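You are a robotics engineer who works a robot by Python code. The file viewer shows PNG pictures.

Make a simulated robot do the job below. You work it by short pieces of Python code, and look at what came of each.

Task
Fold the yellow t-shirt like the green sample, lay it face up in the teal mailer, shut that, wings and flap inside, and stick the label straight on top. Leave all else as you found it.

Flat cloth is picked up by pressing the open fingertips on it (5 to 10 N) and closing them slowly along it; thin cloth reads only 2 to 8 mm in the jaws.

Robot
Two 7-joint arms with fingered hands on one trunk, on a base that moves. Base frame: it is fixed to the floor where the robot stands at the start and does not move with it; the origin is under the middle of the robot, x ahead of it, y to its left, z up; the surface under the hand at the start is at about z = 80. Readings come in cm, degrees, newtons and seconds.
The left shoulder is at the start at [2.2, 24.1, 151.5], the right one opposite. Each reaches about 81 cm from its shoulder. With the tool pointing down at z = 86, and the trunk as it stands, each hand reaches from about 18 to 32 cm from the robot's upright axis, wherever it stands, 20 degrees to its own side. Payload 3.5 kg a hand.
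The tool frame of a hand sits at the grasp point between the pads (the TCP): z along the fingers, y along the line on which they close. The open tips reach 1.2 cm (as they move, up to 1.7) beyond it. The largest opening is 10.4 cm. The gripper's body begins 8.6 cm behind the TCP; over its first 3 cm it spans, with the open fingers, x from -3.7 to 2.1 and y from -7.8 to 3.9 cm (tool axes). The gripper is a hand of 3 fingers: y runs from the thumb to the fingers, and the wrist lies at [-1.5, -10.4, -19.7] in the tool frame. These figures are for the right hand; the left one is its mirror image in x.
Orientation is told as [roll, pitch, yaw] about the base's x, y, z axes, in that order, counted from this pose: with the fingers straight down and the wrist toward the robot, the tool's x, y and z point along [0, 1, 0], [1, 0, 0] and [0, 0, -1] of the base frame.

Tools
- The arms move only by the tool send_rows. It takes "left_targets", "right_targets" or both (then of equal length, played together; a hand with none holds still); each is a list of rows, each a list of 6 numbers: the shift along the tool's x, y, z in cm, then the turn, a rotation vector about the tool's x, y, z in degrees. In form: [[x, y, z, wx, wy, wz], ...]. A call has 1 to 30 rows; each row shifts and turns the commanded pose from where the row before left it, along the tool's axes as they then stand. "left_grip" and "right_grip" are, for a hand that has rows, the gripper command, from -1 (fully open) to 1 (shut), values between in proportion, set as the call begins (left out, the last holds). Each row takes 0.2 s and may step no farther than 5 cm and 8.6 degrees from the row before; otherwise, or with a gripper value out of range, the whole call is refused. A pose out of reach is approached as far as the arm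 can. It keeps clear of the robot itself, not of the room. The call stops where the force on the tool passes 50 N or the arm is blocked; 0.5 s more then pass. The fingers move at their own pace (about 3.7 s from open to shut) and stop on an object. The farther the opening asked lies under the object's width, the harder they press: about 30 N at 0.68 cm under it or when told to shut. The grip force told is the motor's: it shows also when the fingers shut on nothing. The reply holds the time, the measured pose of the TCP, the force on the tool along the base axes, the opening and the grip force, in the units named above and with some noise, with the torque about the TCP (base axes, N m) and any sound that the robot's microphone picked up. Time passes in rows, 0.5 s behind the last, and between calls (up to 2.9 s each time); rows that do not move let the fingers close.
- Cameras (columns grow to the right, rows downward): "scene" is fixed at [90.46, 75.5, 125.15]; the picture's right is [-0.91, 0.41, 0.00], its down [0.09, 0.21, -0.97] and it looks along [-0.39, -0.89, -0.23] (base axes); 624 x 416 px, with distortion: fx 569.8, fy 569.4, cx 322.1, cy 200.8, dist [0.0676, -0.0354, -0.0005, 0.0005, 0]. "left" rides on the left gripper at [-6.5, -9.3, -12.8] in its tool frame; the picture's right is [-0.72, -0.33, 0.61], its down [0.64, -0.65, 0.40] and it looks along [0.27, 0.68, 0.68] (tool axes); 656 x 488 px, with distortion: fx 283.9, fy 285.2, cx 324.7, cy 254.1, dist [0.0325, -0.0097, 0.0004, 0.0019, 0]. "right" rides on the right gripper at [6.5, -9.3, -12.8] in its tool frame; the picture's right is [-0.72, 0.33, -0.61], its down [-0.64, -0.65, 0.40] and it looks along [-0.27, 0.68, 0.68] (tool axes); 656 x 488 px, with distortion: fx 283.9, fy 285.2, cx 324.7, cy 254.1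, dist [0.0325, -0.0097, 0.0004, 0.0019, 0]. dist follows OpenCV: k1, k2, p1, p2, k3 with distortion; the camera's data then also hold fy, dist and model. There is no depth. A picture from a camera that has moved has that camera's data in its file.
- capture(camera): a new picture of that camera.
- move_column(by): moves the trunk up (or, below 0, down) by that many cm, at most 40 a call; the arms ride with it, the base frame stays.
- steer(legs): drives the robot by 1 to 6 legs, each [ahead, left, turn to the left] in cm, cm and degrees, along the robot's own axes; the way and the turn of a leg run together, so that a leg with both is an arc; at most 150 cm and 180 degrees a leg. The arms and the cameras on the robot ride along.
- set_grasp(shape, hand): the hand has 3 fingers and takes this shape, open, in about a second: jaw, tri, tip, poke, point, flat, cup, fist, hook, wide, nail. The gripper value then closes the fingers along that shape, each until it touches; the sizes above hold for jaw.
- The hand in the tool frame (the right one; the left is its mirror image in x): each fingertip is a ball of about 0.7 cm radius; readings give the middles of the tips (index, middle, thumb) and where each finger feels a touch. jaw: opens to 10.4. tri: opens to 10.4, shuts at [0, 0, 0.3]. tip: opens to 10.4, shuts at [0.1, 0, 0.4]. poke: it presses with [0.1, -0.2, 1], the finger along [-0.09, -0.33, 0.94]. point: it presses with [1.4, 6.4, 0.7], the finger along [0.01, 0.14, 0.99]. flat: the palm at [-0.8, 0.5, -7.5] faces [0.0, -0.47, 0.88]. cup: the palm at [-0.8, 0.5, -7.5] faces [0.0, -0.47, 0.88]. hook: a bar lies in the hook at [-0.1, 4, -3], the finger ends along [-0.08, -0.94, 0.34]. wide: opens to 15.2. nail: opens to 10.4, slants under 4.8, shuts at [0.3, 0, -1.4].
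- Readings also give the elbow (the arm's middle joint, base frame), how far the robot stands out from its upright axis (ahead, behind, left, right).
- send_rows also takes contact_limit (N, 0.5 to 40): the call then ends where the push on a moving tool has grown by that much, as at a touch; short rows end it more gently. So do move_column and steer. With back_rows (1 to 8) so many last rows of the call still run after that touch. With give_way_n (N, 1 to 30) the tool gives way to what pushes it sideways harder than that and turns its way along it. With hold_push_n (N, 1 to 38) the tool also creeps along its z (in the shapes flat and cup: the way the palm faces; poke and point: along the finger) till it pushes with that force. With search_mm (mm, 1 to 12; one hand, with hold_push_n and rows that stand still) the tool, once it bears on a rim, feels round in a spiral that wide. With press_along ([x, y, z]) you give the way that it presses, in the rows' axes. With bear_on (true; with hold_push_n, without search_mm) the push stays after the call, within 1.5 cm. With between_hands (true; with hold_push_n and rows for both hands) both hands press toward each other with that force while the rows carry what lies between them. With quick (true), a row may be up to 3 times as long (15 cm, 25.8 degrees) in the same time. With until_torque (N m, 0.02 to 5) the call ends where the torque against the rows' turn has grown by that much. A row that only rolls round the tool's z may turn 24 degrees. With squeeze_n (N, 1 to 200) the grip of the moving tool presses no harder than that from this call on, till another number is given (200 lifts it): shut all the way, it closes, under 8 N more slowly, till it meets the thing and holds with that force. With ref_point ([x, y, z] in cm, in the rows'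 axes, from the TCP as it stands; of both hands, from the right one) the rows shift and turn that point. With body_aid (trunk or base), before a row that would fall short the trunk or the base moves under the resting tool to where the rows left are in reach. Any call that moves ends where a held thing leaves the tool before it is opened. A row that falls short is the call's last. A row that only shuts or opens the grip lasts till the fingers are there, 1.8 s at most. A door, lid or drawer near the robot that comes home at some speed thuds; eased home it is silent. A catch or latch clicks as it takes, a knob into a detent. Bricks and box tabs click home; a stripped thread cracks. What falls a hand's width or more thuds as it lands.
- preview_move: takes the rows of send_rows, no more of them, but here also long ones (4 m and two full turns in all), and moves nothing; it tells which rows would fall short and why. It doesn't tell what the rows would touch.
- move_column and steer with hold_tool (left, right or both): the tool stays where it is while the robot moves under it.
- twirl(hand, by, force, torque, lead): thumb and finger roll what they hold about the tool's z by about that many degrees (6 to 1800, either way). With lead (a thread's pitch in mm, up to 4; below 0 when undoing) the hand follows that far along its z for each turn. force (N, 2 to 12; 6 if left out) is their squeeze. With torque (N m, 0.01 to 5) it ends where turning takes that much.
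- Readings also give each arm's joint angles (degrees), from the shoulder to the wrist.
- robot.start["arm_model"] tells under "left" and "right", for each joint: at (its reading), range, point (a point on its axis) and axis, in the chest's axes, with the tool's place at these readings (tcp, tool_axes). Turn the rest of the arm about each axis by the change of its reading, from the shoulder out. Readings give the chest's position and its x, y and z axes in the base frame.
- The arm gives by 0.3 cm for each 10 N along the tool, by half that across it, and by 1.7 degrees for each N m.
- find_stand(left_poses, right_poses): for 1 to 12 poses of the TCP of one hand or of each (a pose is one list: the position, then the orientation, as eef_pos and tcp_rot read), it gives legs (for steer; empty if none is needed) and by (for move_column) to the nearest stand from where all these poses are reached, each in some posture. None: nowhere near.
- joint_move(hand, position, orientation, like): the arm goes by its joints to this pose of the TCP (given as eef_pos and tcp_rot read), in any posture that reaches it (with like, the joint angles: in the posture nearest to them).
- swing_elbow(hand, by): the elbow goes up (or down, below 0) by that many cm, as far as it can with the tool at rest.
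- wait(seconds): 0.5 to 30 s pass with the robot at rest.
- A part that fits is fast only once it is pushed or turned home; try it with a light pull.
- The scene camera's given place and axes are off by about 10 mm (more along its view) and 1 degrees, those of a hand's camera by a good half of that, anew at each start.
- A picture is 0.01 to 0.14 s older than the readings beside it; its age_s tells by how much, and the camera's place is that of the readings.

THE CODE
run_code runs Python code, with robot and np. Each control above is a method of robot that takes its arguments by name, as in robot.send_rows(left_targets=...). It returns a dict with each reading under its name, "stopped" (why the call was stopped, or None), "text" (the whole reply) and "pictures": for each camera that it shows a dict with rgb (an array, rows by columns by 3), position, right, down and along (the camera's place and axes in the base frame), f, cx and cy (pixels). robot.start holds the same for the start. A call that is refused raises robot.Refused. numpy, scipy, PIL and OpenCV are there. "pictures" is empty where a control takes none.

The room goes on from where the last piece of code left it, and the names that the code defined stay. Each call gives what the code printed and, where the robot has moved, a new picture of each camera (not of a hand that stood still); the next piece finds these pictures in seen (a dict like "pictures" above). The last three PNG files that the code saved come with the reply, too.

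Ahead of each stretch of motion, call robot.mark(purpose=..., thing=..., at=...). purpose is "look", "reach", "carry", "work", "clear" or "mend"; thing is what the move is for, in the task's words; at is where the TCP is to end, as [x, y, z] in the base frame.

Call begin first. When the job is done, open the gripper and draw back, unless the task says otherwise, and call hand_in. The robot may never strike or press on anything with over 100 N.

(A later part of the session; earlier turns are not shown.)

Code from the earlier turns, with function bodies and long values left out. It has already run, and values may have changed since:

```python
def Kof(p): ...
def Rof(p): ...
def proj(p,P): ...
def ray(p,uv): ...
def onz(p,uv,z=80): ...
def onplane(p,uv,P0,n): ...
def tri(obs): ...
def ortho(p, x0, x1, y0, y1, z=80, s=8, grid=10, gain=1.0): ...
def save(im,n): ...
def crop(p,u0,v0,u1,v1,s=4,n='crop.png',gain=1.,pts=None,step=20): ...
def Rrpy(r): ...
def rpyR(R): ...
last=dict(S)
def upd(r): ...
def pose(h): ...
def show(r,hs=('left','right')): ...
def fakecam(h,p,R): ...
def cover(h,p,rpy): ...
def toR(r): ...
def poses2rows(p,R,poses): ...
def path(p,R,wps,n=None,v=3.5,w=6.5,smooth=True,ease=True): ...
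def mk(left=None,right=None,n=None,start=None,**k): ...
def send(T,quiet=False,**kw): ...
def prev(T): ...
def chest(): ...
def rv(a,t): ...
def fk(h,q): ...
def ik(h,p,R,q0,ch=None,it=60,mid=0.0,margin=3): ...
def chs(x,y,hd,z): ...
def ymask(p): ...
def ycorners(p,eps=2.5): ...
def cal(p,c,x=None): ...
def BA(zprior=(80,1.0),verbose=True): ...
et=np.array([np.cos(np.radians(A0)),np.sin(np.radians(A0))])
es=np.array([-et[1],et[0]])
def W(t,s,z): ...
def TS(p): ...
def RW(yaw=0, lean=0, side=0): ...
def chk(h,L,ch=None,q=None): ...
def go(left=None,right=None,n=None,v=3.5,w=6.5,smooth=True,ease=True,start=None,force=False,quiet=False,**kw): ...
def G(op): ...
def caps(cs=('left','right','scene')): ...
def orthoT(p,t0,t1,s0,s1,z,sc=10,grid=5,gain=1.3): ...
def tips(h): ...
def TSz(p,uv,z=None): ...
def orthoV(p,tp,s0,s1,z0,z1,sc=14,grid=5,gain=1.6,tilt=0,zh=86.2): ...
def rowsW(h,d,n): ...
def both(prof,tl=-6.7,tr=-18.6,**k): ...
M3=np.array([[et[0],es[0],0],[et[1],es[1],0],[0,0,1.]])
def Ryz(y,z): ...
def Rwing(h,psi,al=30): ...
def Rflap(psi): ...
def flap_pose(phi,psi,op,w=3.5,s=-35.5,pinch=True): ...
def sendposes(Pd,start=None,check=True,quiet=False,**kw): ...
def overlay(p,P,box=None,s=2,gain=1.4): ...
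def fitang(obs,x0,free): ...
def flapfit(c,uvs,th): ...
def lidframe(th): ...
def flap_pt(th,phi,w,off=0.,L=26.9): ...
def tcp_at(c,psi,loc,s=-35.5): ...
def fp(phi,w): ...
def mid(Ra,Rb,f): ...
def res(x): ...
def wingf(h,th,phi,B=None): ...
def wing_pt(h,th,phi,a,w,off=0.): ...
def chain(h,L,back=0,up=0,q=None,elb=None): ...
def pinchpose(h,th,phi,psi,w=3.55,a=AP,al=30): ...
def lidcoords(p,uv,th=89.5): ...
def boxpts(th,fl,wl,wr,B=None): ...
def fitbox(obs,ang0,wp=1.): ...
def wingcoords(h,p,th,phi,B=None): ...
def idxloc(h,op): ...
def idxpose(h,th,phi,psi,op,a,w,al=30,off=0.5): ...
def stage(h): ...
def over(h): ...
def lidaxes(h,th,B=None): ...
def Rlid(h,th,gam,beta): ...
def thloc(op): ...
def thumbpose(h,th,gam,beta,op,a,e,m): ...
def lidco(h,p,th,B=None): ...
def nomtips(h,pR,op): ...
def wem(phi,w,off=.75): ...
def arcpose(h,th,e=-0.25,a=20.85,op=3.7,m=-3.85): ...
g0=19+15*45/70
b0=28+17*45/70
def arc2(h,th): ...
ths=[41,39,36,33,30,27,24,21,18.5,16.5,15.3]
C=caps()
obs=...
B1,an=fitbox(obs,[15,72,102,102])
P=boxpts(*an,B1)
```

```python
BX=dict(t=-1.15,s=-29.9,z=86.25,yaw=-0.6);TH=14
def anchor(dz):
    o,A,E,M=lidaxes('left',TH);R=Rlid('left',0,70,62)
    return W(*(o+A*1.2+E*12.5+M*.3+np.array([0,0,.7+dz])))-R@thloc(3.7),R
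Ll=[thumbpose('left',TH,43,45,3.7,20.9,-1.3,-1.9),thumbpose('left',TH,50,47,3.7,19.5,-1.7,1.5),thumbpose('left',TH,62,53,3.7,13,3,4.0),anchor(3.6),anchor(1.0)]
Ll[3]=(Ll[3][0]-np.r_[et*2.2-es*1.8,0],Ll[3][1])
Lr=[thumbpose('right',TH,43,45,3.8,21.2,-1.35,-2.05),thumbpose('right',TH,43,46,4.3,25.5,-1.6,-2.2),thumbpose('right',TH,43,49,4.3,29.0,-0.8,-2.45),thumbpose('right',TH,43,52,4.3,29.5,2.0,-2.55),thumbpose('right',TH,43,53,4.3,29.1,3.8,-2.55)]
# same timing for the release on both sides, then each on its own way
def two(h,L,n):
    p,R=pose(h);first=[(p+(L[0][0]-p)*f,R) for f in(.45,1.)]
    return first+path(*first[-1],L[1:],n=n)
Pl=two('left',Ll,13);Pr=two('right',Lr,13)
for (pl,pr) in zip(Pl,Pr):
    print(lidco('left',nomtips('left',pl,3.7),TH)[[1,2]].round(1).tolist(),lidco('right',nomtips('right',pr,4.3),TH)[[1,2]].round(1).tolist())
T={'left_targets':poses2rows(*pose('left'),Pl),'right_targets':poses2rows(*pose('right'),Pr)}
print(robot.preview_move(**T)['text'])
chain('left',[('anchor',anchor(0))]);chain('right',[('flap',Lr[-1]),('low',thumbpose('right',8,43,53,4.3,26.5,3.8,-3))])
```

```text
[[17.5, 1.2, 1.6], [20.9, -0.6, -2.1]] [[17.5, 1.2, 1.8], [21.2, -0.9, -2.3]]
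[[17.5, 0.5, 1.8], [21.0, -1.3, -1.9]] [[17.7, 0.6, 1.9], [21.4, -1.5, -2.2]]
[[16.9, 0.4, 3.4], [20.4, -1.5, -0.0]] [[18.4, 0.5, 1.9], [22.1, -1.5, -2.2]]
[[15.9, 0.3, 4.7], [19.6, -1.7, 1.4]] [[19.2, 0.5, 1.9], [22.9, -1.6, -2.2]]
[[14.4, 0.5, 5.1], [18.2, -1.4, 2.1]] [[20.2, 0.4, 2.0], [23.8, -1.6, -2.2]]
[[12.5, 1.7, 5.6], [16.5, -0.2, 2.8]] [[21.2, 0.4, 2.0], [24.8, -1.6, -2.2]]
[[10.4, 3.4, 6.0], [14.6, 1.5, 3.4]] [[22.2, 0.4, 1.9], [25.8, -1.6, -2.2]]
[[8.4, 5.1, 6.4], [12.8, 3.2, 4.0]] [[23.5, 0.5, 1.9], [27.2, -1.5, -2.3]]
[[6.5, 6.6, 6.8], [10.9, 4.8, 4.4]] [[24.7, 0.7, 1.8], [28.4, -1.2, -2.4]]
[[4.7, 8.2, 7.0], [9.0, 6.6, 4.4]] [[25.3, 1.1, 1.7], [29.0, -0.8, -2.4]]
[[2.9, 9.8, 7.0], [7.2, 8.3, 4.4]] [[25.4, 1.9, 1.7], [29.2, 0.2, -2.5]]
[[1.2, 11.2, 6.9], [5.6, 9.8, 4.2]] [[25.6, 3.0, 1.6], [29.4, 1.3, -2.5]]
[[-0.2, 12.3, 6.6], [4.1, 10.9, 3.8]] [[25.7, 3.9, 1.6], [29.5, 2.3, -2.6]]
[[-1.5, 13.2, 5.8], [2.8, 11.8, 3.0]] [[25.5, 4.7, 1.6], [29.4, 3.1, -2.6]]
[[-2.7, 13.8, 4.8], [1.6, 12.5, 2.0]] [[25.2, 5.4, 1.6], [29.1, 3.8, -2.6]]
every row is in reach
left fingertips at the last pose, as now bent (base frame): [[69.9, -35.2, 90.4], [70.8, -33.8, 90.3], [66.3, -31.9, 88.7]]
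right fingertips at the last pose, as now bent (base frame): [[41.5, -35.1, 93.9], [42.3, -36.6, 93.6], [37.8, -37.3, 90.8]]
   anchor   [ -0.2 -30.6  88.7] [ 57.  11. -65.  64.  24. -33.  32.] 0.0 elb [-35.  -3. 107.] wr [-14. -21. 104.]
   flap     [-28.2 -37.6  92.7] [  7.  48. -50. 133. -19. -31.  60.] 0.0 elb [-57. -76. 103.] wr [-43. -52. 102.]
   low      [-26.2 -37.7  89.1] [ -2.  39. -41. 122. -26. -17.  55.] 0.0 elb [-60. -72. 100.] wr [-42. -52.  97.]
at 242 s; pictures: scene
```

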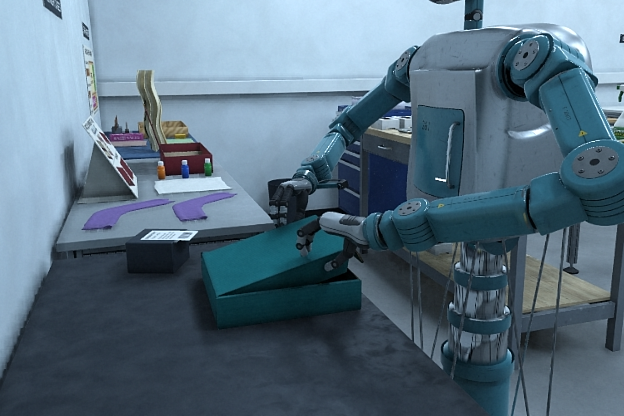

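```python
robot.mark(purpose='reach',thing='front flap of the teal mailer',at=[float(x) for x in Lr[-1][0]])
r=send(T,right_grip=G(4.3))
print(lidco('left',tips('left'),TH).tolist(),lidco('right',tips('right'),TH).tolist())
if not r['stopped']:
    robot.mark(purpose='work',thing='teal mailer, held down at its hinge',at=[float(x) for x in anchor(0)[0]])
    r=send({'left_targets':rowsW('left',(0.2,0,-2.0),7)},contact_limit=7)
    print(lidco('left',tips('left'),TH).tolist())
```

```text
t 246.1 stopped None
  left [68.13, -33.29, 89.87] [-0.5, -20.1, -34.8] F [0.3, -0.2, -1.6] op 3.74 gf 0.0 q [81.3, 13.1, -108.8, 65.6, 20.0, -24.5, 79.7] elb [41.2, -1.7, 116.9]
  right [39.61, -36.58, 92.65] [10.7, -35.5, 23.0] F [-1.2, -0.2, 0.2] op 4.38 gf 0.1 q [18.9, 52.5, -64.7, 133.0, -30.3, -35.3, 77.6] elb [10.2, -73.3, 105.5]
  > right_touch: [[0.59, 2.38, 0.78], -, [0.75, -3.02, -0.69]]
  > left joints allow a turn about the tool's z of: [50.0, -90.0]
  > right joints allow a turn about the tool's z of: [60.0, -270.0]
[[-1.88, 15.69, 4.7], [-2.55, 14.17, 4.82], [1.71, 12.86, 2.11]] [[26.35, 6.96, 1.47], [25.23, 5.56, 1.44], [29.21, 4.04, -2.71]]
t 248.1 stopped None
  left [68.43, -33.29, 87.95] [-0.5, -20.0, -34.7] F [0.3, -0.6, 2.1] op 3.67 gf 0.1 q [78.8, 11.2, -109.1, 60.7, 17.4, -21.8, 81.4] elb [40.8, -2.6, 115.7]
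  > left_touch: [-, -, [-0.21, -2.85, 0.88]]
  > left joints allow a turn about the tool's z of: [50.0, -80.0]
[[-2.63, 15.65, 2.91], [-3.3, 14.13, 3.03], [0.9, 12.95, 0.48]]
at 248 s; pictures: scene, right, left
```

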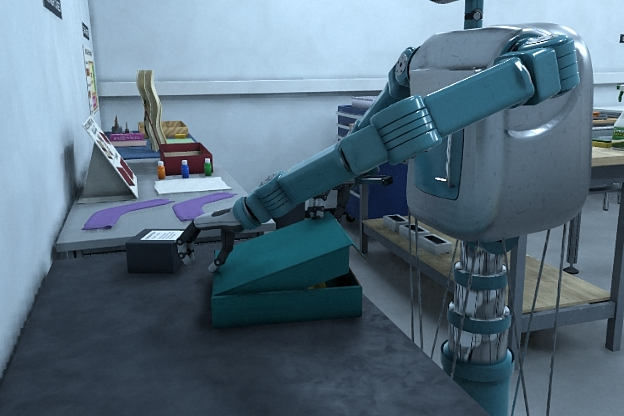

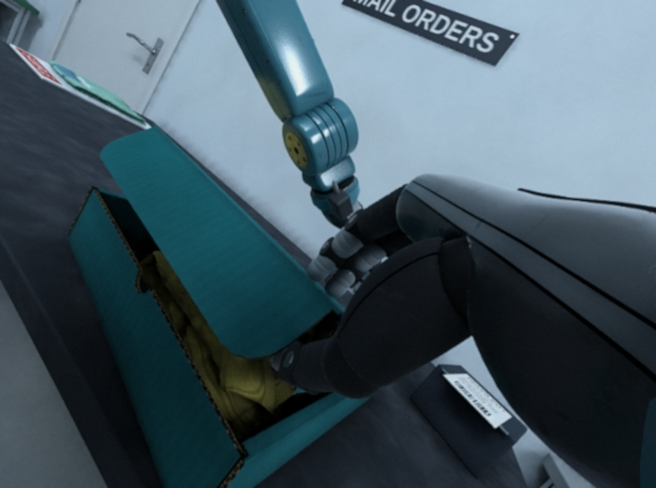

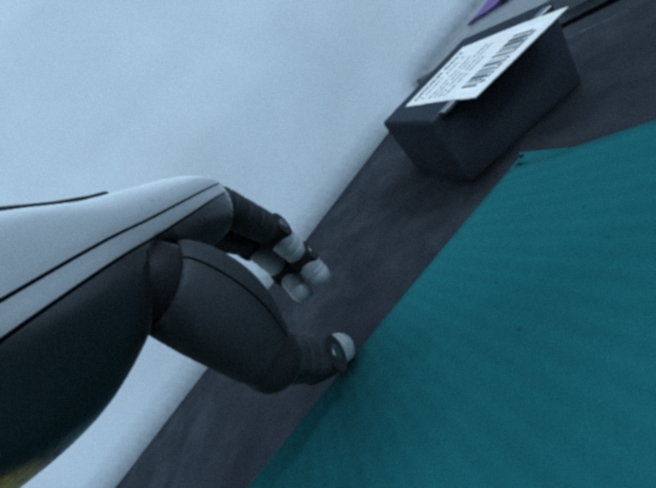

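```python
C=caps()
crop(C['left'],230,0,656,488,2,'a.png',2.2);crop(C['right'],50,110,400,488,3,'b.png',2.4);crop(C['scene'],190,190,390,340,5,'c.png',1.8);
```

```text
at 248 s; pictures: a.png, b.png, c.png
```

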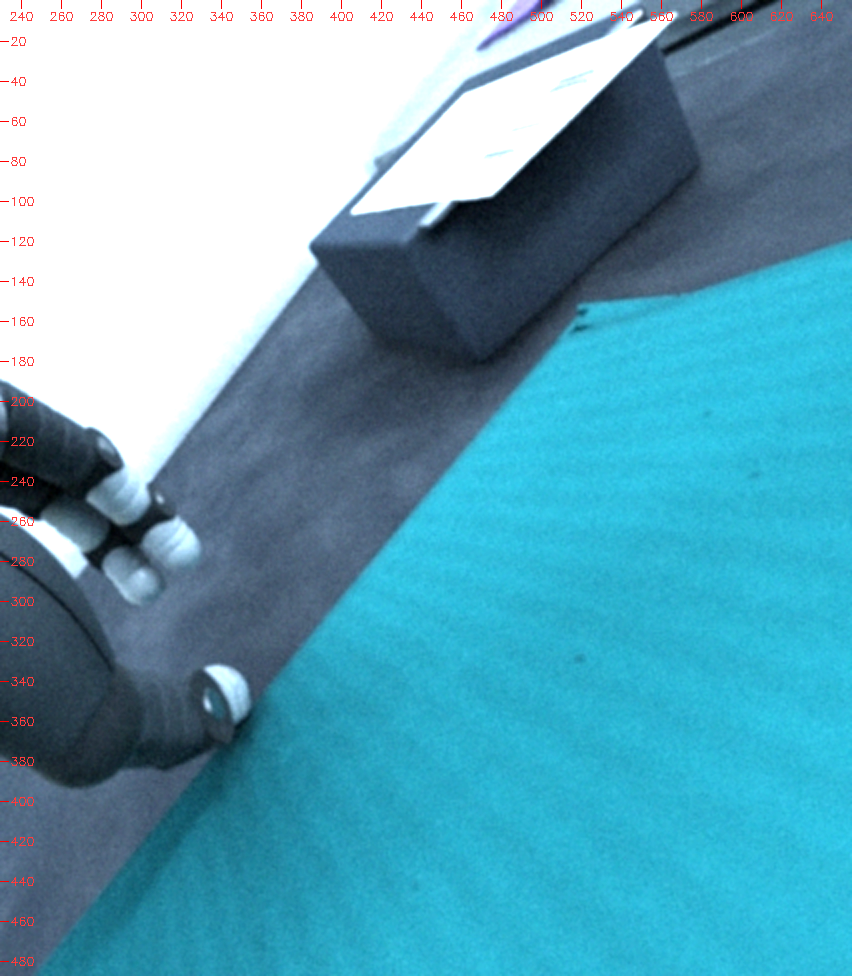

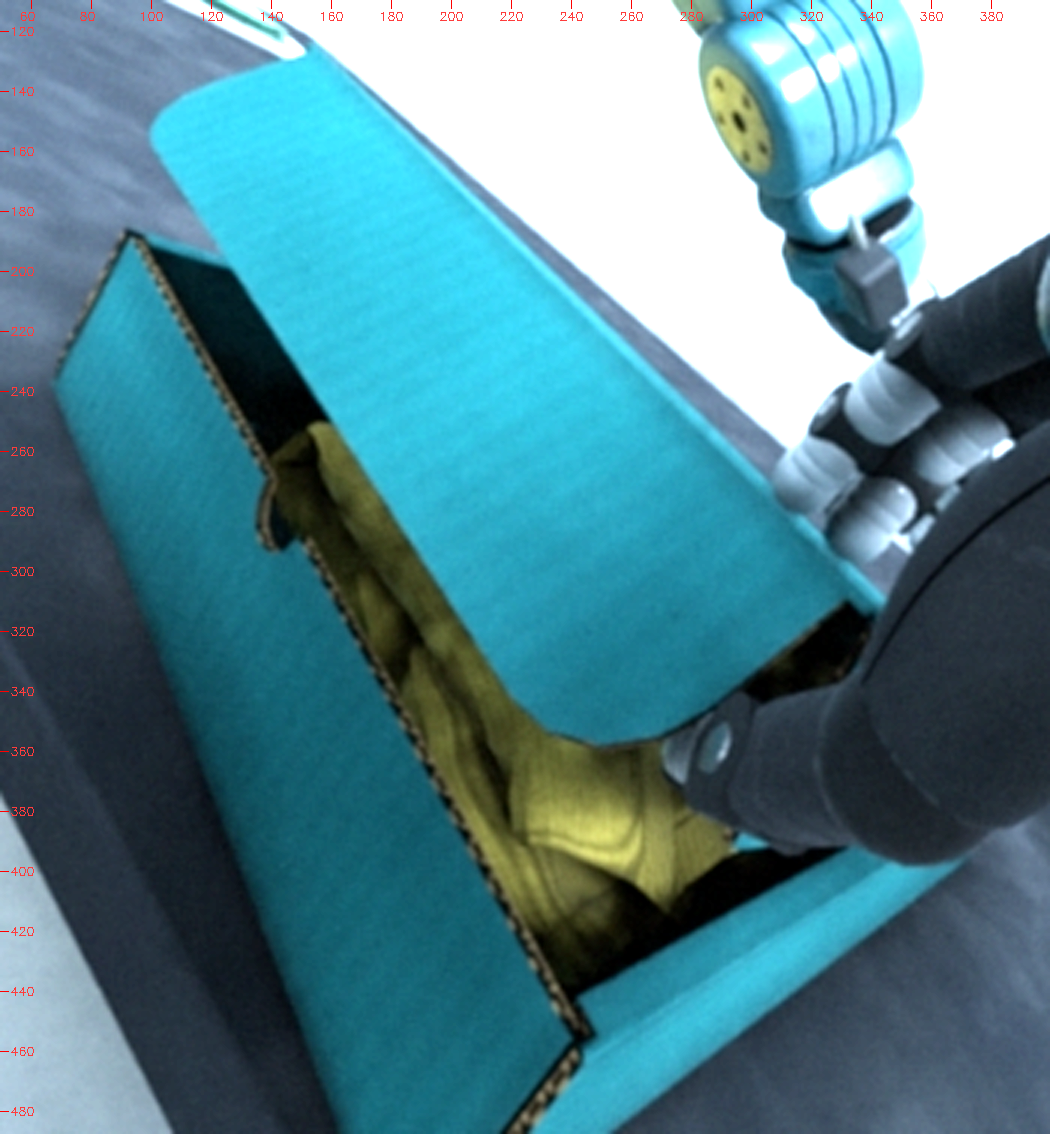

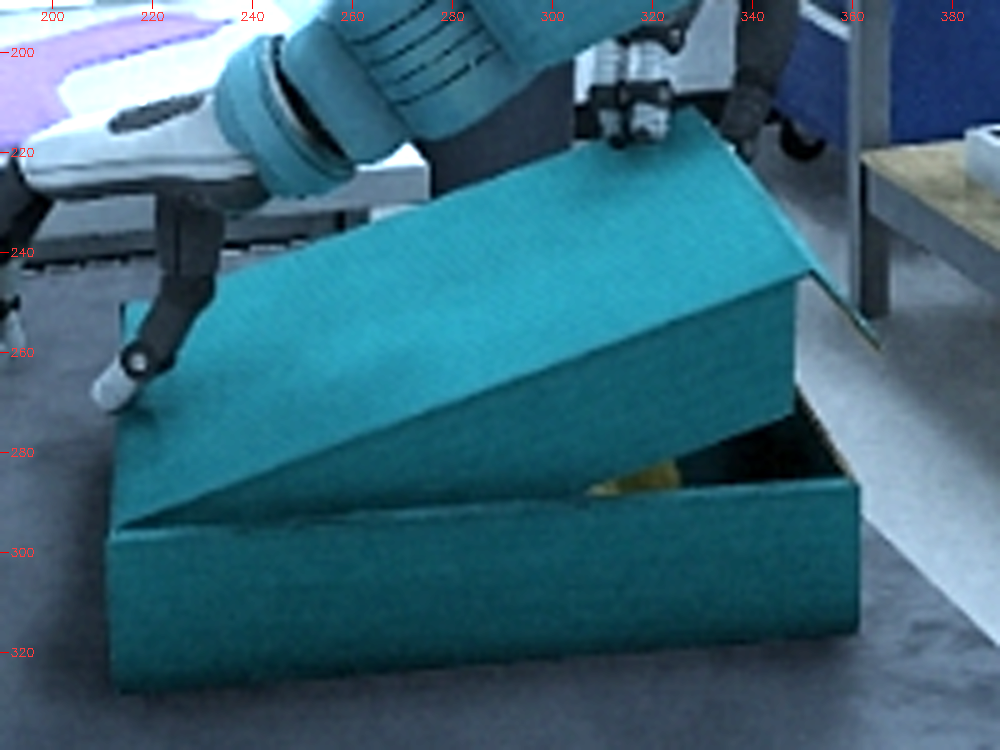

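```python
C15=C
obs=[(C['right'],'rim',1,(92,187)),(C['right'],'rimin',2,(243,444)),(C['right'],'lid',1,(153,125)),(C['right'],'flap',7,(331,311)),(C['right'],'flap',4,(217,339)),
     (C['left'],'rim',3,(519,151)),
     (C['scene'],'rim',1,(361.5,286)),(C['scene'],'rim',0,(211,297)),(C['scene'],'rim',3,(214,250)),(C['scene'],'lid',2,(328,211.5)),(C['scene'],'lid',1,(351.5,244)),(C['scene'],'wl',4,(348.5,272)),(C['scene'],'flap',3,(365.5,259))]
BXs=dict(BX);BX=dict(BX,yaw=-8)
B1,an=fitbox(obs,[16,70,90,90],.3)
for h in('left','right'): print(h,lidco(h,tips(h),an[0],B1).tolist())
P=boxpts(*an,B1)
save(overlay(C['left'],P,(230,0,656,488),2),'a.png');save(overlay(C['right'],P,(50,110,400,488),3,2.),'b.png');save(overlay(C['scene'],P,(190,190,390,340),5),'c.png')
print(TS(P['rim']).round(1))
```

```text
t,s,yaw [ -2.04 -30.36  -8.68] th,fl,wl,wr [17.  60.6 92.2 90. ] res [ 0.4 -1.1 -4.8 -3.3  1.3  2.5  2.1  0.1  3.7  3.6  2.5  1.9  0.4  2.
  1.8  3.1  1.9  2.  -1.7  0.7 -0.9  1.4 -3.7  2.1  4.6 -2.5]
left [[-3.59, 14.58, 3.39], [-4.05, 12.98, 3.48], [0.14, 12.47, 0.67]]
right [[24.56, 4.1, 0.76], [23.27, 2.83, 0.71], [26.75, 0.71, -3.43]]
[[  0.1 -16.5  86.2]
 [-26.9 -12.4  86.2]
 [-31.1 -40.   86.2]
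 [ -4.1 -44.1  86.2]]
at 248 s; pictures: a.png, b.png, c.png
```

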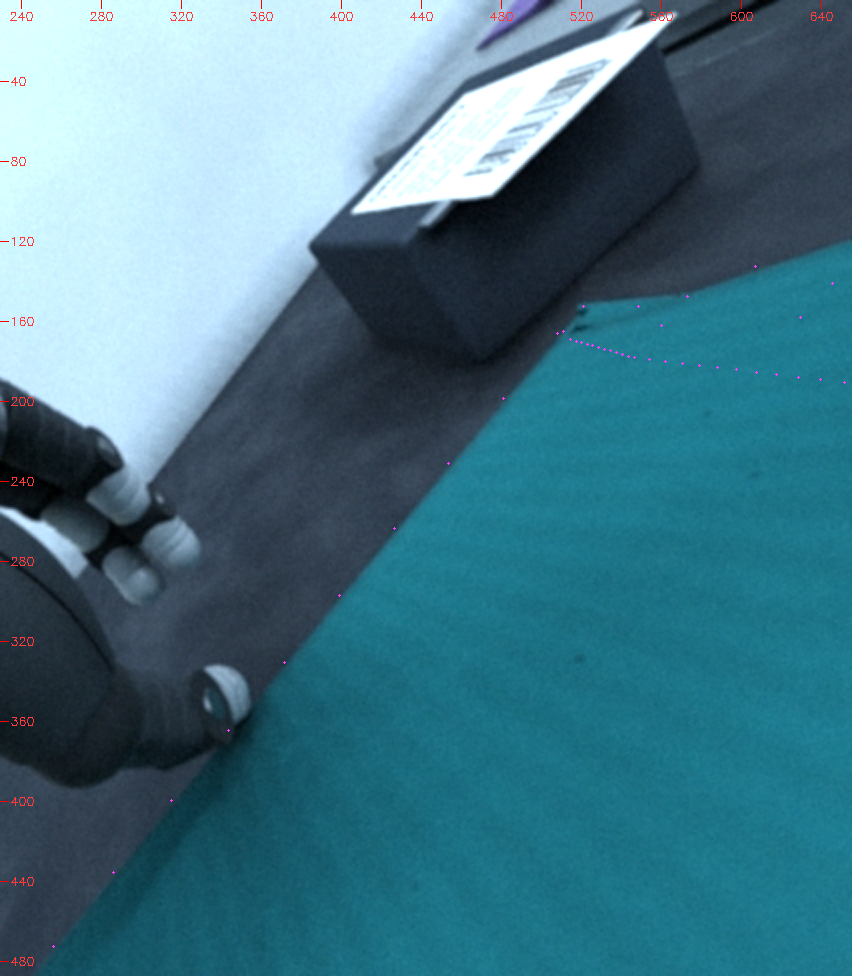

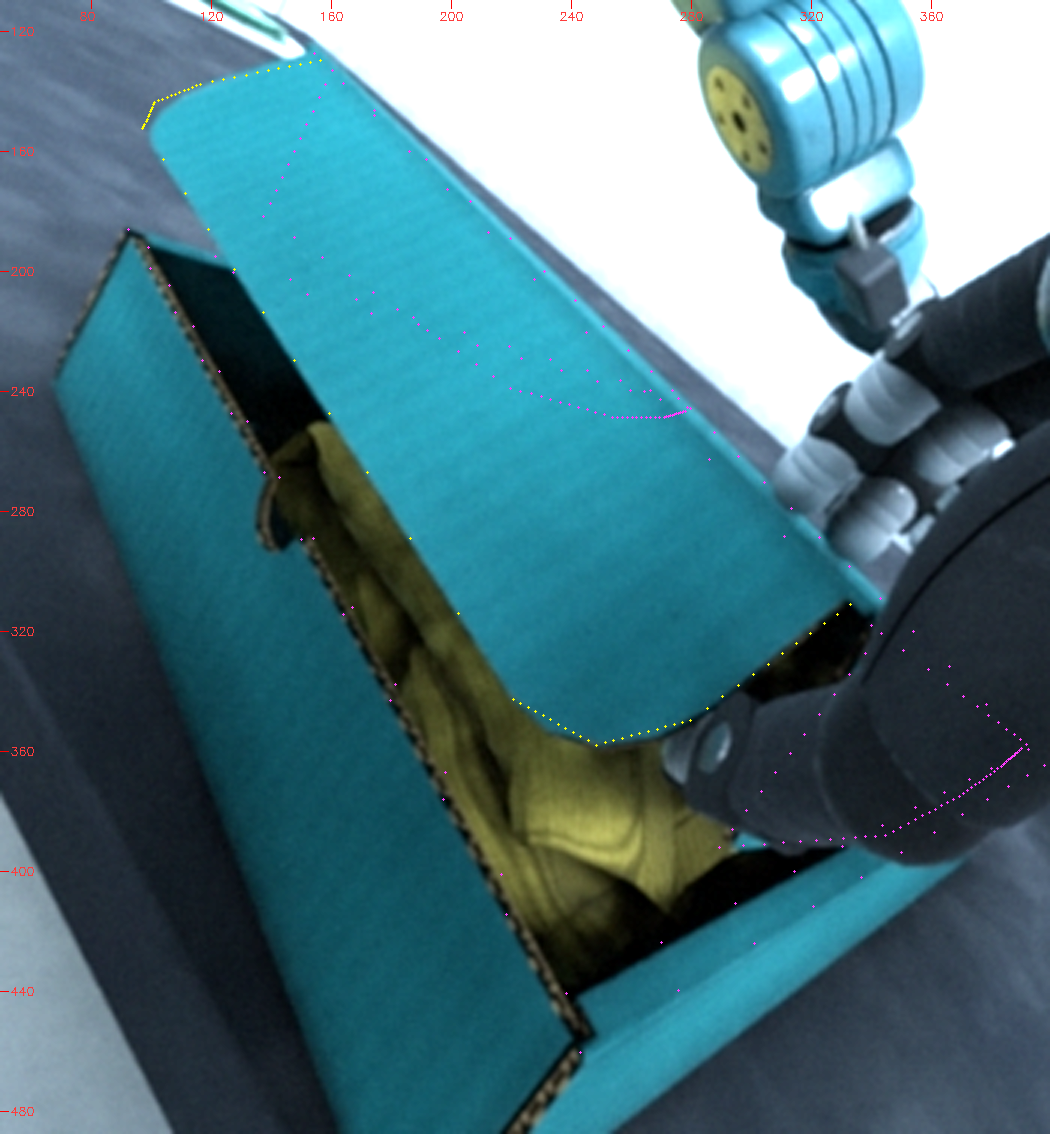

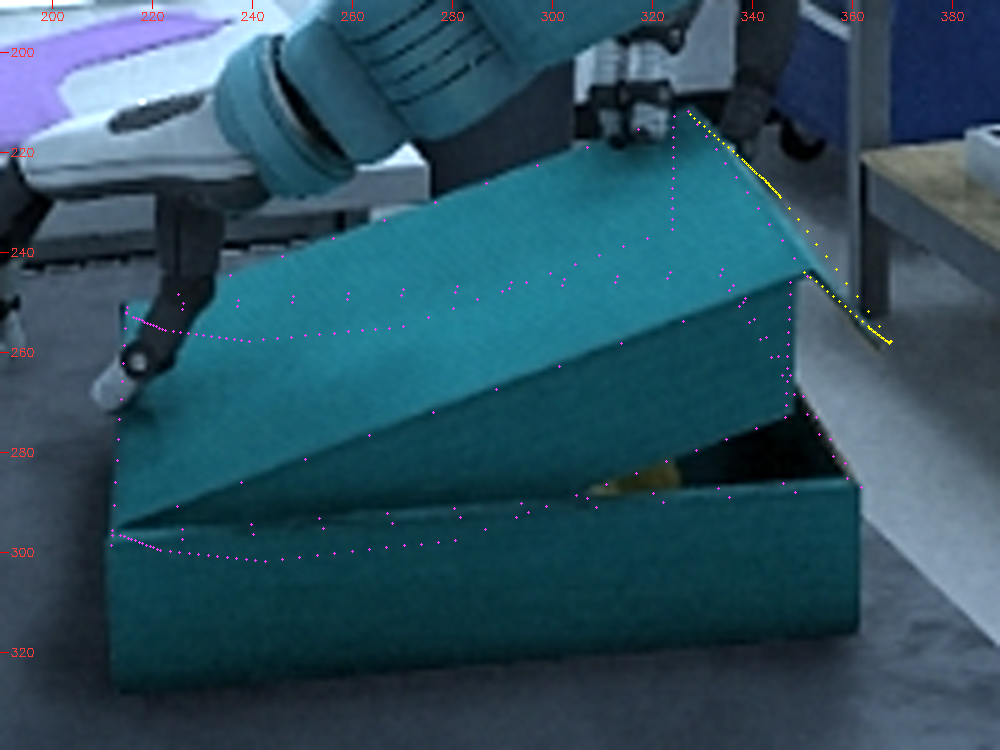

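```python
BX=dict(t=-2.04,s=-30.36,z=86.25,yaw=-8.7);TH=17
p,R=pose('right');o,A,E,M=lidaxes('right',TH);y=M3.T@R[:,1]
print('gamma',np.degrees(np.arccos(y@M)).round(1),'beta',np.degrees(np.arctan2(-y@A,y@E)).round(1))
seqR=[(26.75,0.1,-3.45,4.6,46.5),(26.8,-.6,-3.45,5.1,50),(27.0,-1.25,-3.45,5.65,53.5),(27.6,-1.65,-3.45,5.9,55.5),(28.5,-1.7,-3.4,5.9,56),(29.4,-1.3,-3.35,5.9,56),(29.9,-.4,-3.3,5.9,56),(30.0,.7,-3.3,5.9,56),(29.9,1.8,-3.3,5.9,56),(29.7,2.8,-3.3,5.9,56),(29.5,3.4,-3.3,5.9,56)]
Pr=[thumbpose('right',TH,g,44+i*.3,op,a,e,m) for i,(a,e,m,op,g) in enumerate(seqR)]
for pr,x in zip(Pr,seqR): print(lidco('right',nomtips('right',pr,x[3]),TH).round(1).tolist())
T={'right_targets':poses2rows(*pose('right'),Pr)}
t=robot.preview_move(**T)['text'];print(t);print(np.round(T['right_targets'][0],2))
```

```text
gamma 42.0 beta 41.6
[[24.1, 3.7, 0.6], [22.9, 2.6, 0.7], [26.8, 0.1, -3.4]]
[[23.7, 3.5, 0.7], [22.5, 2.3, 0.7], [26.8, -0.6, -3.4]]
[[23.4, 3.3, 0.7], [22.2, 2.1, 0.7], [27.0, -1.2, -3.4]]
[[23.7, 3.1, 0.6], [22.5, 1.9, 0.6], [27.6, -1.6, -3.4]]
[[24.6, 3.1, 0.6], [23.4, 1.9, 0.6], [28.5, -1.7, -3.4]]
[[25.4, 3.4, 0.7], [24.2, 2.3, 0.7], [29.4, -1.3, -3.4]]
[[25.9, 4.3, 0.7], [24.7, 3.1, 0.7], [29.9, -0.4, -3.3]]
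[[26.0, 5.4, 0.7], [24.8, 4.2, 0.7], [30.0, 0.7, -3.3]]
[[25.8, 6.5, 0.7], [24.7, 5.3, 0.7], [29.9, 1.8, -3.3]]
[[25.6, 7.5, 0.7], [24.5, 6.2, 0.7], [29.7, 2.8, -3.3]]
[[25.4, 8.0, 0.7], [24.2, 6.8, 0.7], [29.5, 3.4, -3.3]]
every row is in reach
right fingertips at the last pose, as now bent (base frame): [[41.3, -31.2, 94.1], [42.1, -32.7, 93.7], [36.6, -33.8, 92.0]]
[-0.52 -0.08 -0.07  4.57  3.17  1.46]
at 248 s; pictures: scene
```

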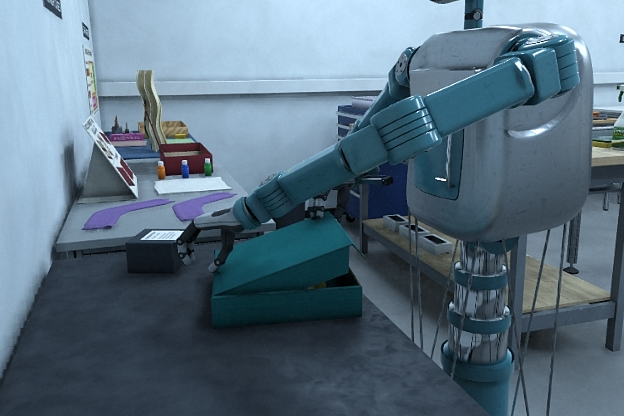

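```python
robot.mark(purpose='mend',thing='front flap of the teal mailer',at=[float(x) for x in Pr[-1][0]])
r=send({'left_targets':rowsW('left',(0,0,-0.4),2)})
r=send(T,right_grip=G(5.9));show(r,['left'])
print(lidco('left',tips('left'),TH).tolist(),lidco('right',tips('right'),TH).tolist())
```

```text
t 249.0 stopped None
  left [68.54, -33.31, 87.86] [-0.5, -20.1, -34.7] F [2.5, -1.5, 6.3] op 3.5 gf 0.1 q [78.6, 10.9, -109.0, 60.0, 17.5, -21.5, 81.2] elb [40.7, -2.8, 115.6]
  > left_touch: [-, -, [-0.28, -2.89, 0.85]]
  > left joints allow a turn about the tool's z of: [50.0, -80.0]
t 251.7 stopped None
  right [38.95, -32.86, 93.3] [12.3, -20.9, 22.5] F [-4.1, 0.2, -1.4] op 5.98 gf 0.1 q [36.6, 44.7, -74.5, 136.6, -2.1, -56.0, 66.7] elb [17.3, -71.0, 105.6]
  > left_touch: [-, -, [-0.27, -3.32, 0.48]]
  > right_touch: [-, -, [-0.23, -3.51, 0.68]]
  > right joints allow a turn about the tool's z of: [50.0, -290.0]
t 251.7 stopped None
  left [68.49, -33.29, 87.47] [-0.3, -20.4, -34.8] F [1.8, -0.2, -0.8] op 3.57 gf 0.0 q [77.6, 11.1, -108.0, 59.9, 15.7, -21.6, 81.5] elb [40.6, -2.7, 115.1]
  > left_touch: [-, -, [-0.27, -3.32, 0.48]]
  > right_touch: [-, -, [-0.23, -3.51, 0.68]]
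  > right joints allow a turn about the tool's z of: [50.0, -290.0]
[[-3.78, 14.56, 2.96], [-4.23, 12.96, 3.05], [-0.07, 12.3, 0.08]] [[25.33, 8.12, 0.66], [24.3, 6.88, 0.77], [29.64, 3.22, -3.45]]
at 252 s; pictures: scene, right, left
```

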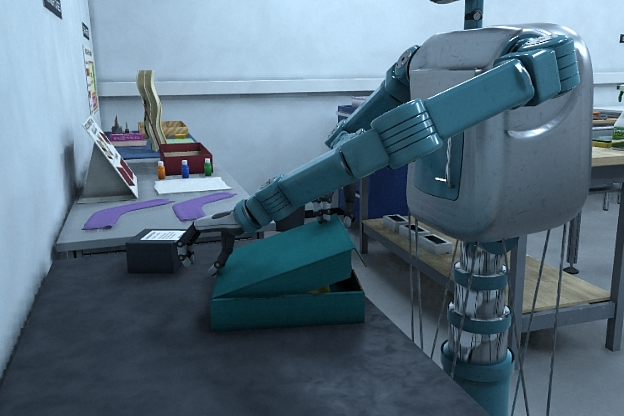

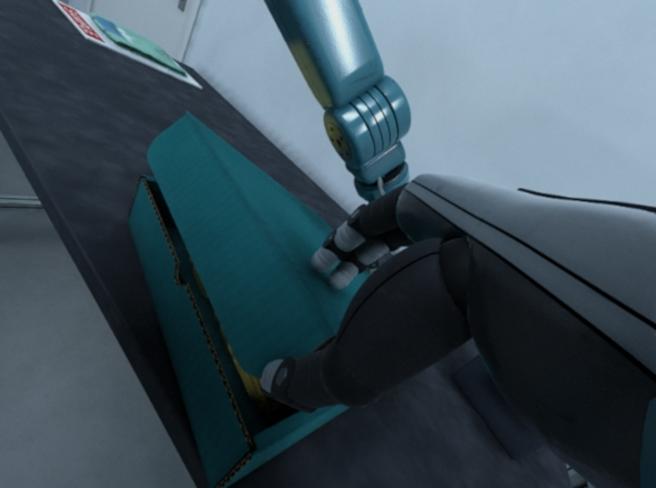

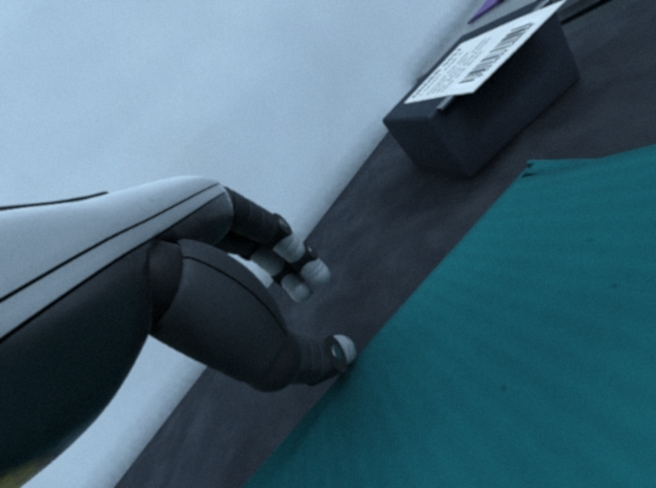

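```python
C=caps()
crop(C['left'],230,100,656,488,2,'a.png',2.2);crop(C['right'],110,100,400,488,3,'b.png',2.6);crop(C['scene'],190,190,390,340,5,'c.png',1.8);
```

```text
at 252 s; pictures: a.png, b.png, c.png
```

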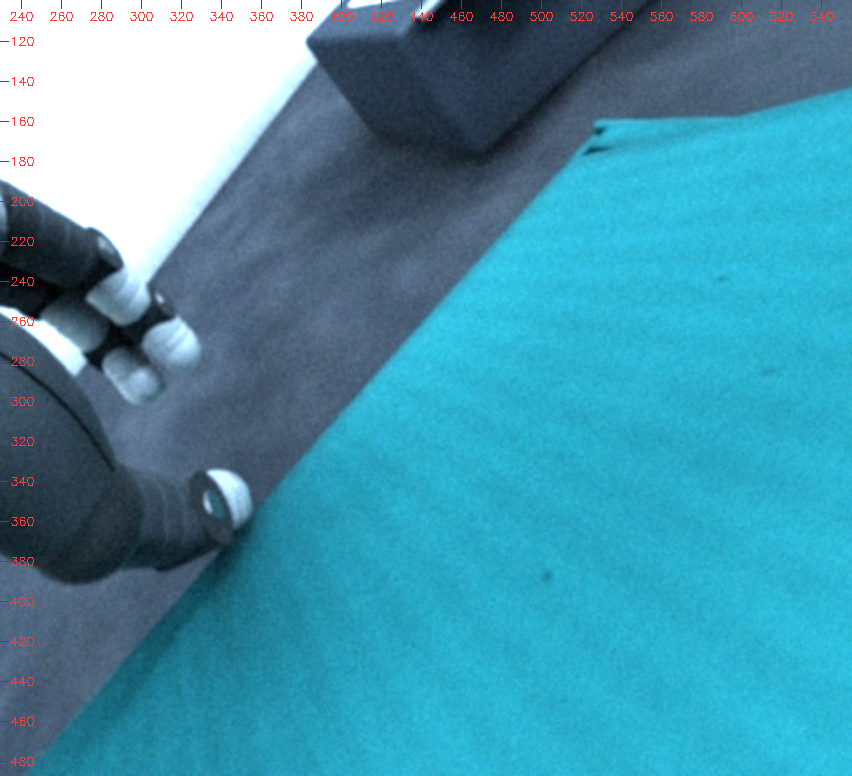

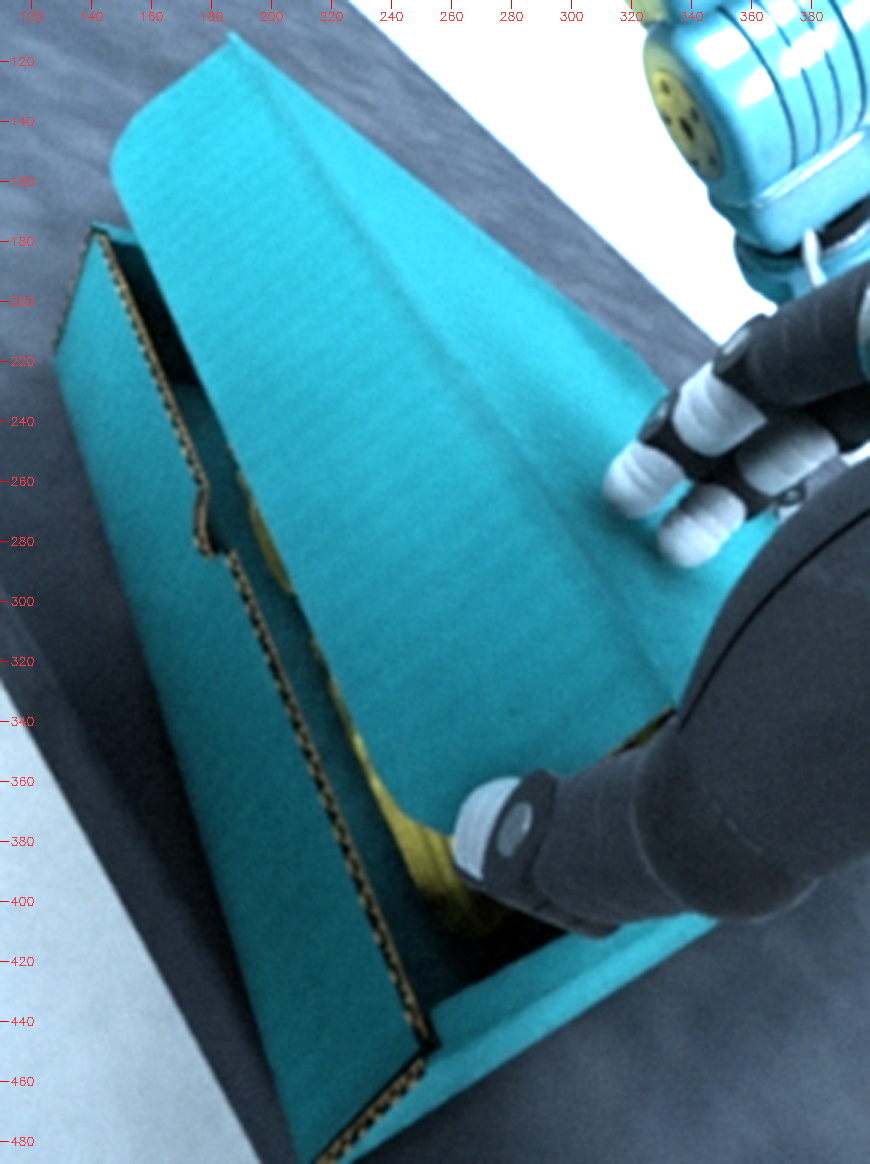

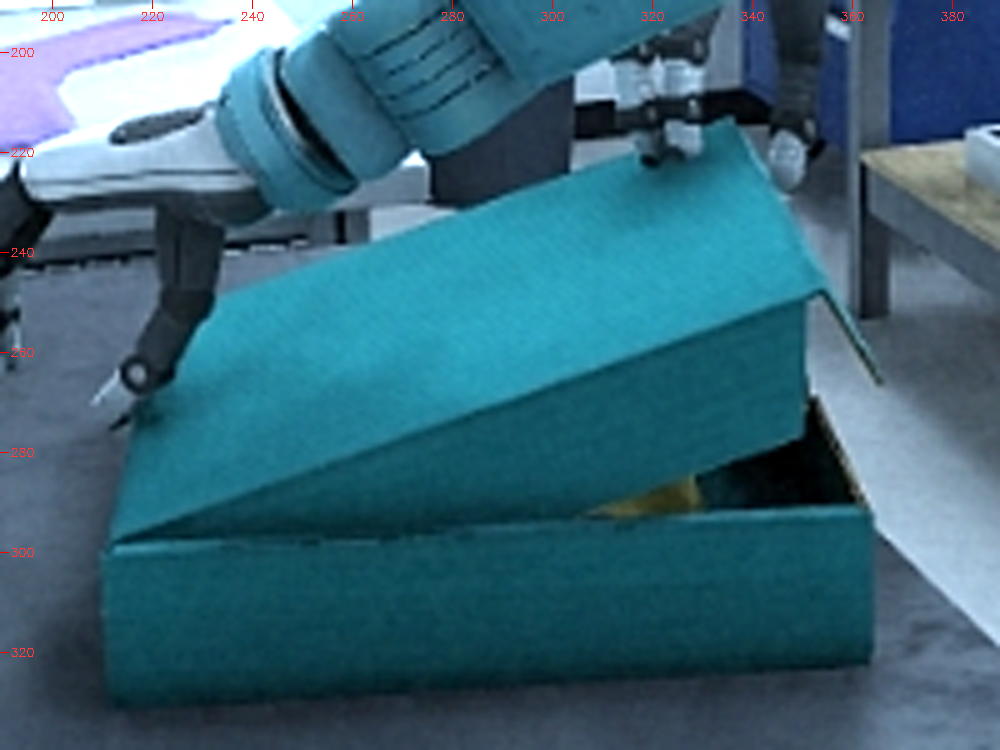

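```python
obs=[(C['right'],'rim',1,(141,175)),(C['right'],'rimin',2,(251,437)),(C['right'],'lid',1,(187,111)),(C['right'],'flap',7,(334,336)),(C['right'],'flap',4,(236,361)),
     (C['left'],'rim',3,(527,160)),
     (C['scene'],'rim',1,(364,292)),(C['scene'],'rim',0,(210.5,300)),(C['scene'],'lid',2,(335.5,213.5)),(C['scene'],'lid',1,(353.5,248)),(C['scene'],'wl',4,(350,277)),(C['scene'],'flap',3,(366,266))]
B1,an=fitbox(obs,[16,70,90,90],.3)
for h in('left','right'): print(h,lidco(h,tips(h),an[0],B1).tolist())
P=boxpts(*an,B1)
save(overlay(C['left'],P,(230,100,656,488),2),'a.png');save(overlay(C['right'],P,(110,100,400,488),3,2.),'b.png');save(overlay(C['scene'],P,(190,190,390,340),5),'c.png')
print(TS(P['rim']).round(1))
```

```text
t,s,yaw [ -2.44 -29.   -11.84] th,fl,wl,wr [17.4 73.5 90.3 90. ] res [-1.1 -0.4 -1.9 -1.6  0.1  2.3  1.9 -1.3  0.9  2.7  2.2  2.1  0.2  1.3
  0.5  2.7 -1.8  0.2 -0.8  0.3 -2.1  0.9  1.1 -0.6]
left [[-4.49, 15.56, 3.21], [-4.85, 13.94, 3.29], [-0.69, 13.54, 0.27]]
right [[24.41, 5.56, 0.76], [23.32, 4.38, 0.89], [28.42, 0.38, -3.31]]
[[  0.4 -15.2  86.2]
 [-26.2  -9.7  86.2]
 [-32.  -37.1  86.2]
 [ -5.3 -42.7  86.2]]
at 252 s; pictures: a.png, b.png, c.png
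```

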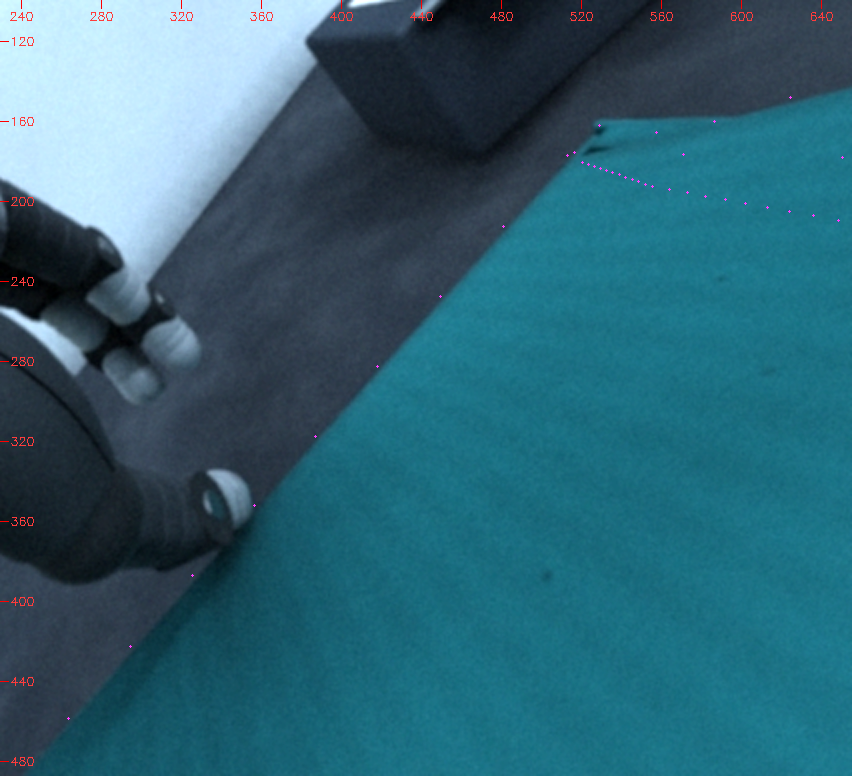

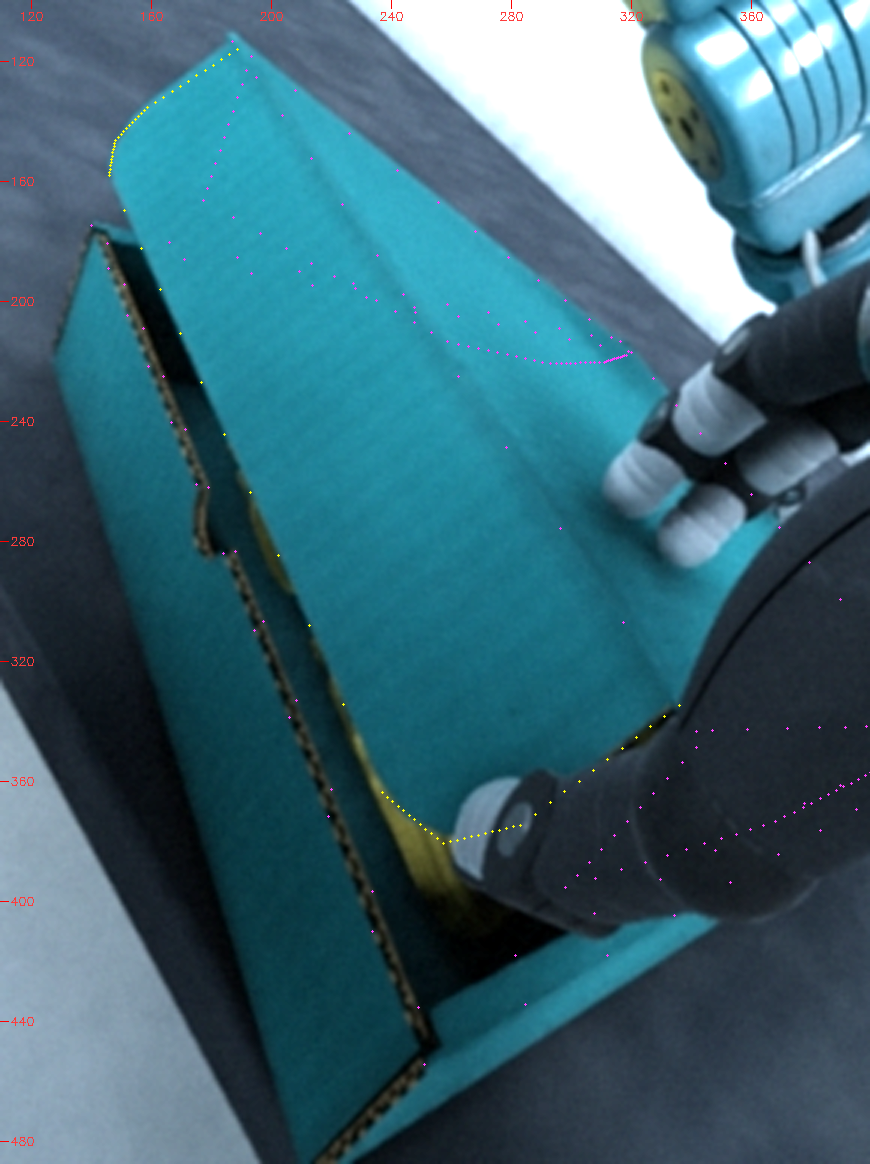

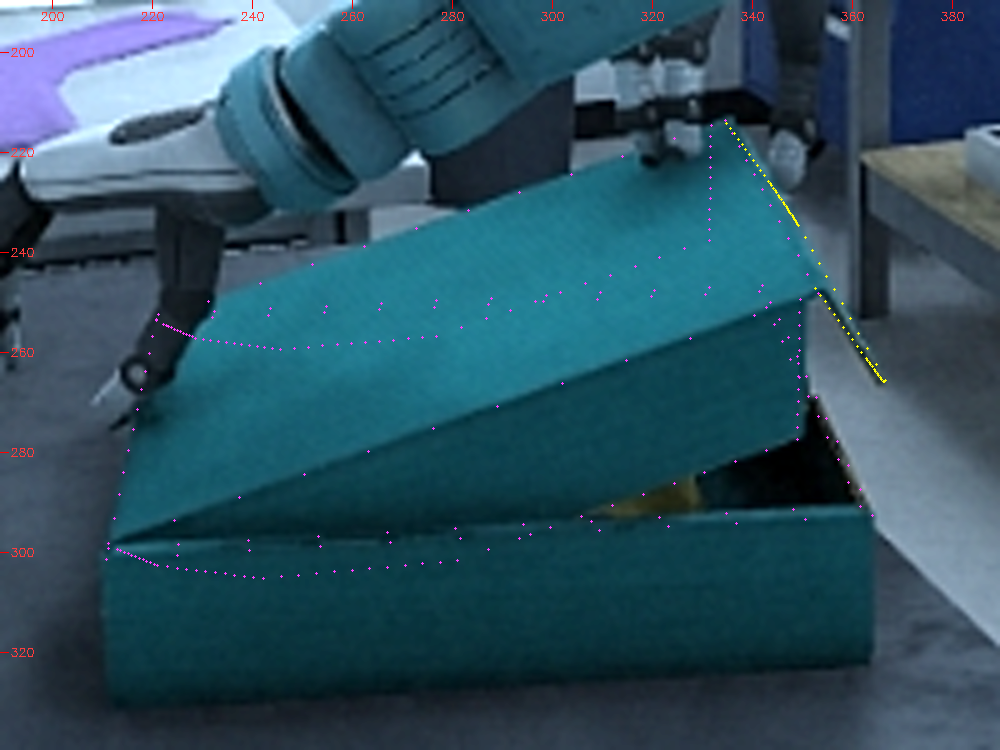

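```python
BX=dict(t=-2.44,s=-29.0,z=86.25,yaw=-11.84);TH=17.4
p,R=pose('right');o,A,E,M=lidaxes('right',TH);y=M3.T@R[:,1]
g1=np.degrees(np.arccos(y@M));b1=np.degrees(np.arctan2(-y@A,y@E));print('gamma',g1.round(1),'beta',b1.round(1))
tl=np.array(last['right_fingertips'][2]);print(tl)
def thloc(op): return np.array([0,-(0.8+op/2),0.3])
seqR=[(29.0,.3,17.4),(29.6,.6,17.4),(29.8,1.5,17.4),(29.7,2.5,17.4),(29.4,3.3,17.4),(28.8,3.6,17.3),(28.2,3.6,17),(27.6,3.6,16.6),(27.1,3.6,16.2)]
Pr=[thumbpose('right',th,g1,b1,5.95,a,e,-3.33) for (a,e,th) in seqR]
for pr,x in zip(Pr,seqR): print(lidco('right',nomtips('right',pr,5.95),x[2]).round(1).tolist())
T={'right_targets':poses2rows(*pose('right'),Pr)}
t=robot.preview_move(**T)['text'];print(t);print(np.round(T['right_targets'][0],2))
if 'every row is in reach' in t:
    robot.mark(purpose='work',thing='front flap of the teal mailer',at=[float(x) for x in Pr[-1][0]])
    r=send(T);show(r,['left'])
    print(lidco('left',tips('left'),16.2).tolist(),lidco('right',tips('right'),16.2).tolist())
```

```text
gamma 56.4 beta 43.2
[-0.04 -3.99  0.28]
[[25.1, 5.3, 0.7], [23.9, 4.1, 0.7], [29.0, 0.3, -3.3]]
[[25.7, 5.6, 0.7], [24.5, 4.4, 0.7], [29.6, 0.6, -3.3]]
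[[25.9, 6.5, 0.7], [24.7, 5.3, 0.7], [29.8, 1.5, -3.3]]
[[25.8, 7.5, 0.7], [24.6, 6.3, 0.7], [29.7, 2.5, -3.3]]
[[25.5, 8.3, 0.7], [24.3, 7.1, 0.7], [29.4, 3.3, -3.3]]
[[24.9, 8.6, 0.7], [23.7, 7.4, 0.7], [28.8, 3.6, -3.3]]
[[24.3, 8.6, 0.7], [23.1, 7.4, 0.7], [28.2, 3.6, -3.3]]
[[23.7, 8.6, 0.7], [22.5, 7.4, 0.7], [27.6, 3.6, -3.3]]
[[23.2, 8.6, 0.7], [22.0, 7.4, 0.7], [27.1, 3.6, -3.3]]
every row is in reach
right fingertips at the last pose, as now bent (base frame): [[43.9, -28.3, 93.4], [44.6, -29.8, 93.0], [37.6, -31.6, 90.5]]
[ 0.31 -0.61 -0.24  0.    1.19 -0.  ]
t 254.0 stopped None
  right [40.82, -30.26, 92.36] [12.5, -21.5, 22.5] F [-5.0, 1.1, 0.4] op 6.05 gf 0.1 q [37.7, 38.4, -75.2, 130.6, -2.9, -56.0, 66.3] elb [19.0, -68.5, 104.1]
  > left_touch: [-, -, [-0.14, -3.38, 0.49]]
  > right_touch: [-, [-0.86, 3.63, 1.26], [-0.35, -3.53, 0.5]]
  > right joints allow a turn about the tool's z of: [80.0, -320.0]
t 254.0 stopped None
  left [68.47, -33.27, 87.44] [-0.3, -20.4, -34.8] F [2.4, -0.8, -0.8] op 3.74 gf 0.0 q [77.5, 11.0, -108.0, 59.8, 15.6, -21.5, 81.5] elb [40.6, -2.7, 115.1]
  > left_touch: [-, -, [-0.14, -3.38, 0.49]]
  > right_touch: [-, [-0.86, 3.63, 1.26], [-0.35, -3.53, 0.5]]
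  > right joints allow a turn about the tool's z of: [80.0, -320.0]
[[-4.53, 15.55, 3.08], [-4.9, 13.92, 3.14], [-0.59, 13.46, 0.23]] [[23.22, 8.61, 0.69], [21.99, 7.38, 0.79], [27.3, 3.58, -3.34]]
at 254 s; pictures: scene, right
```

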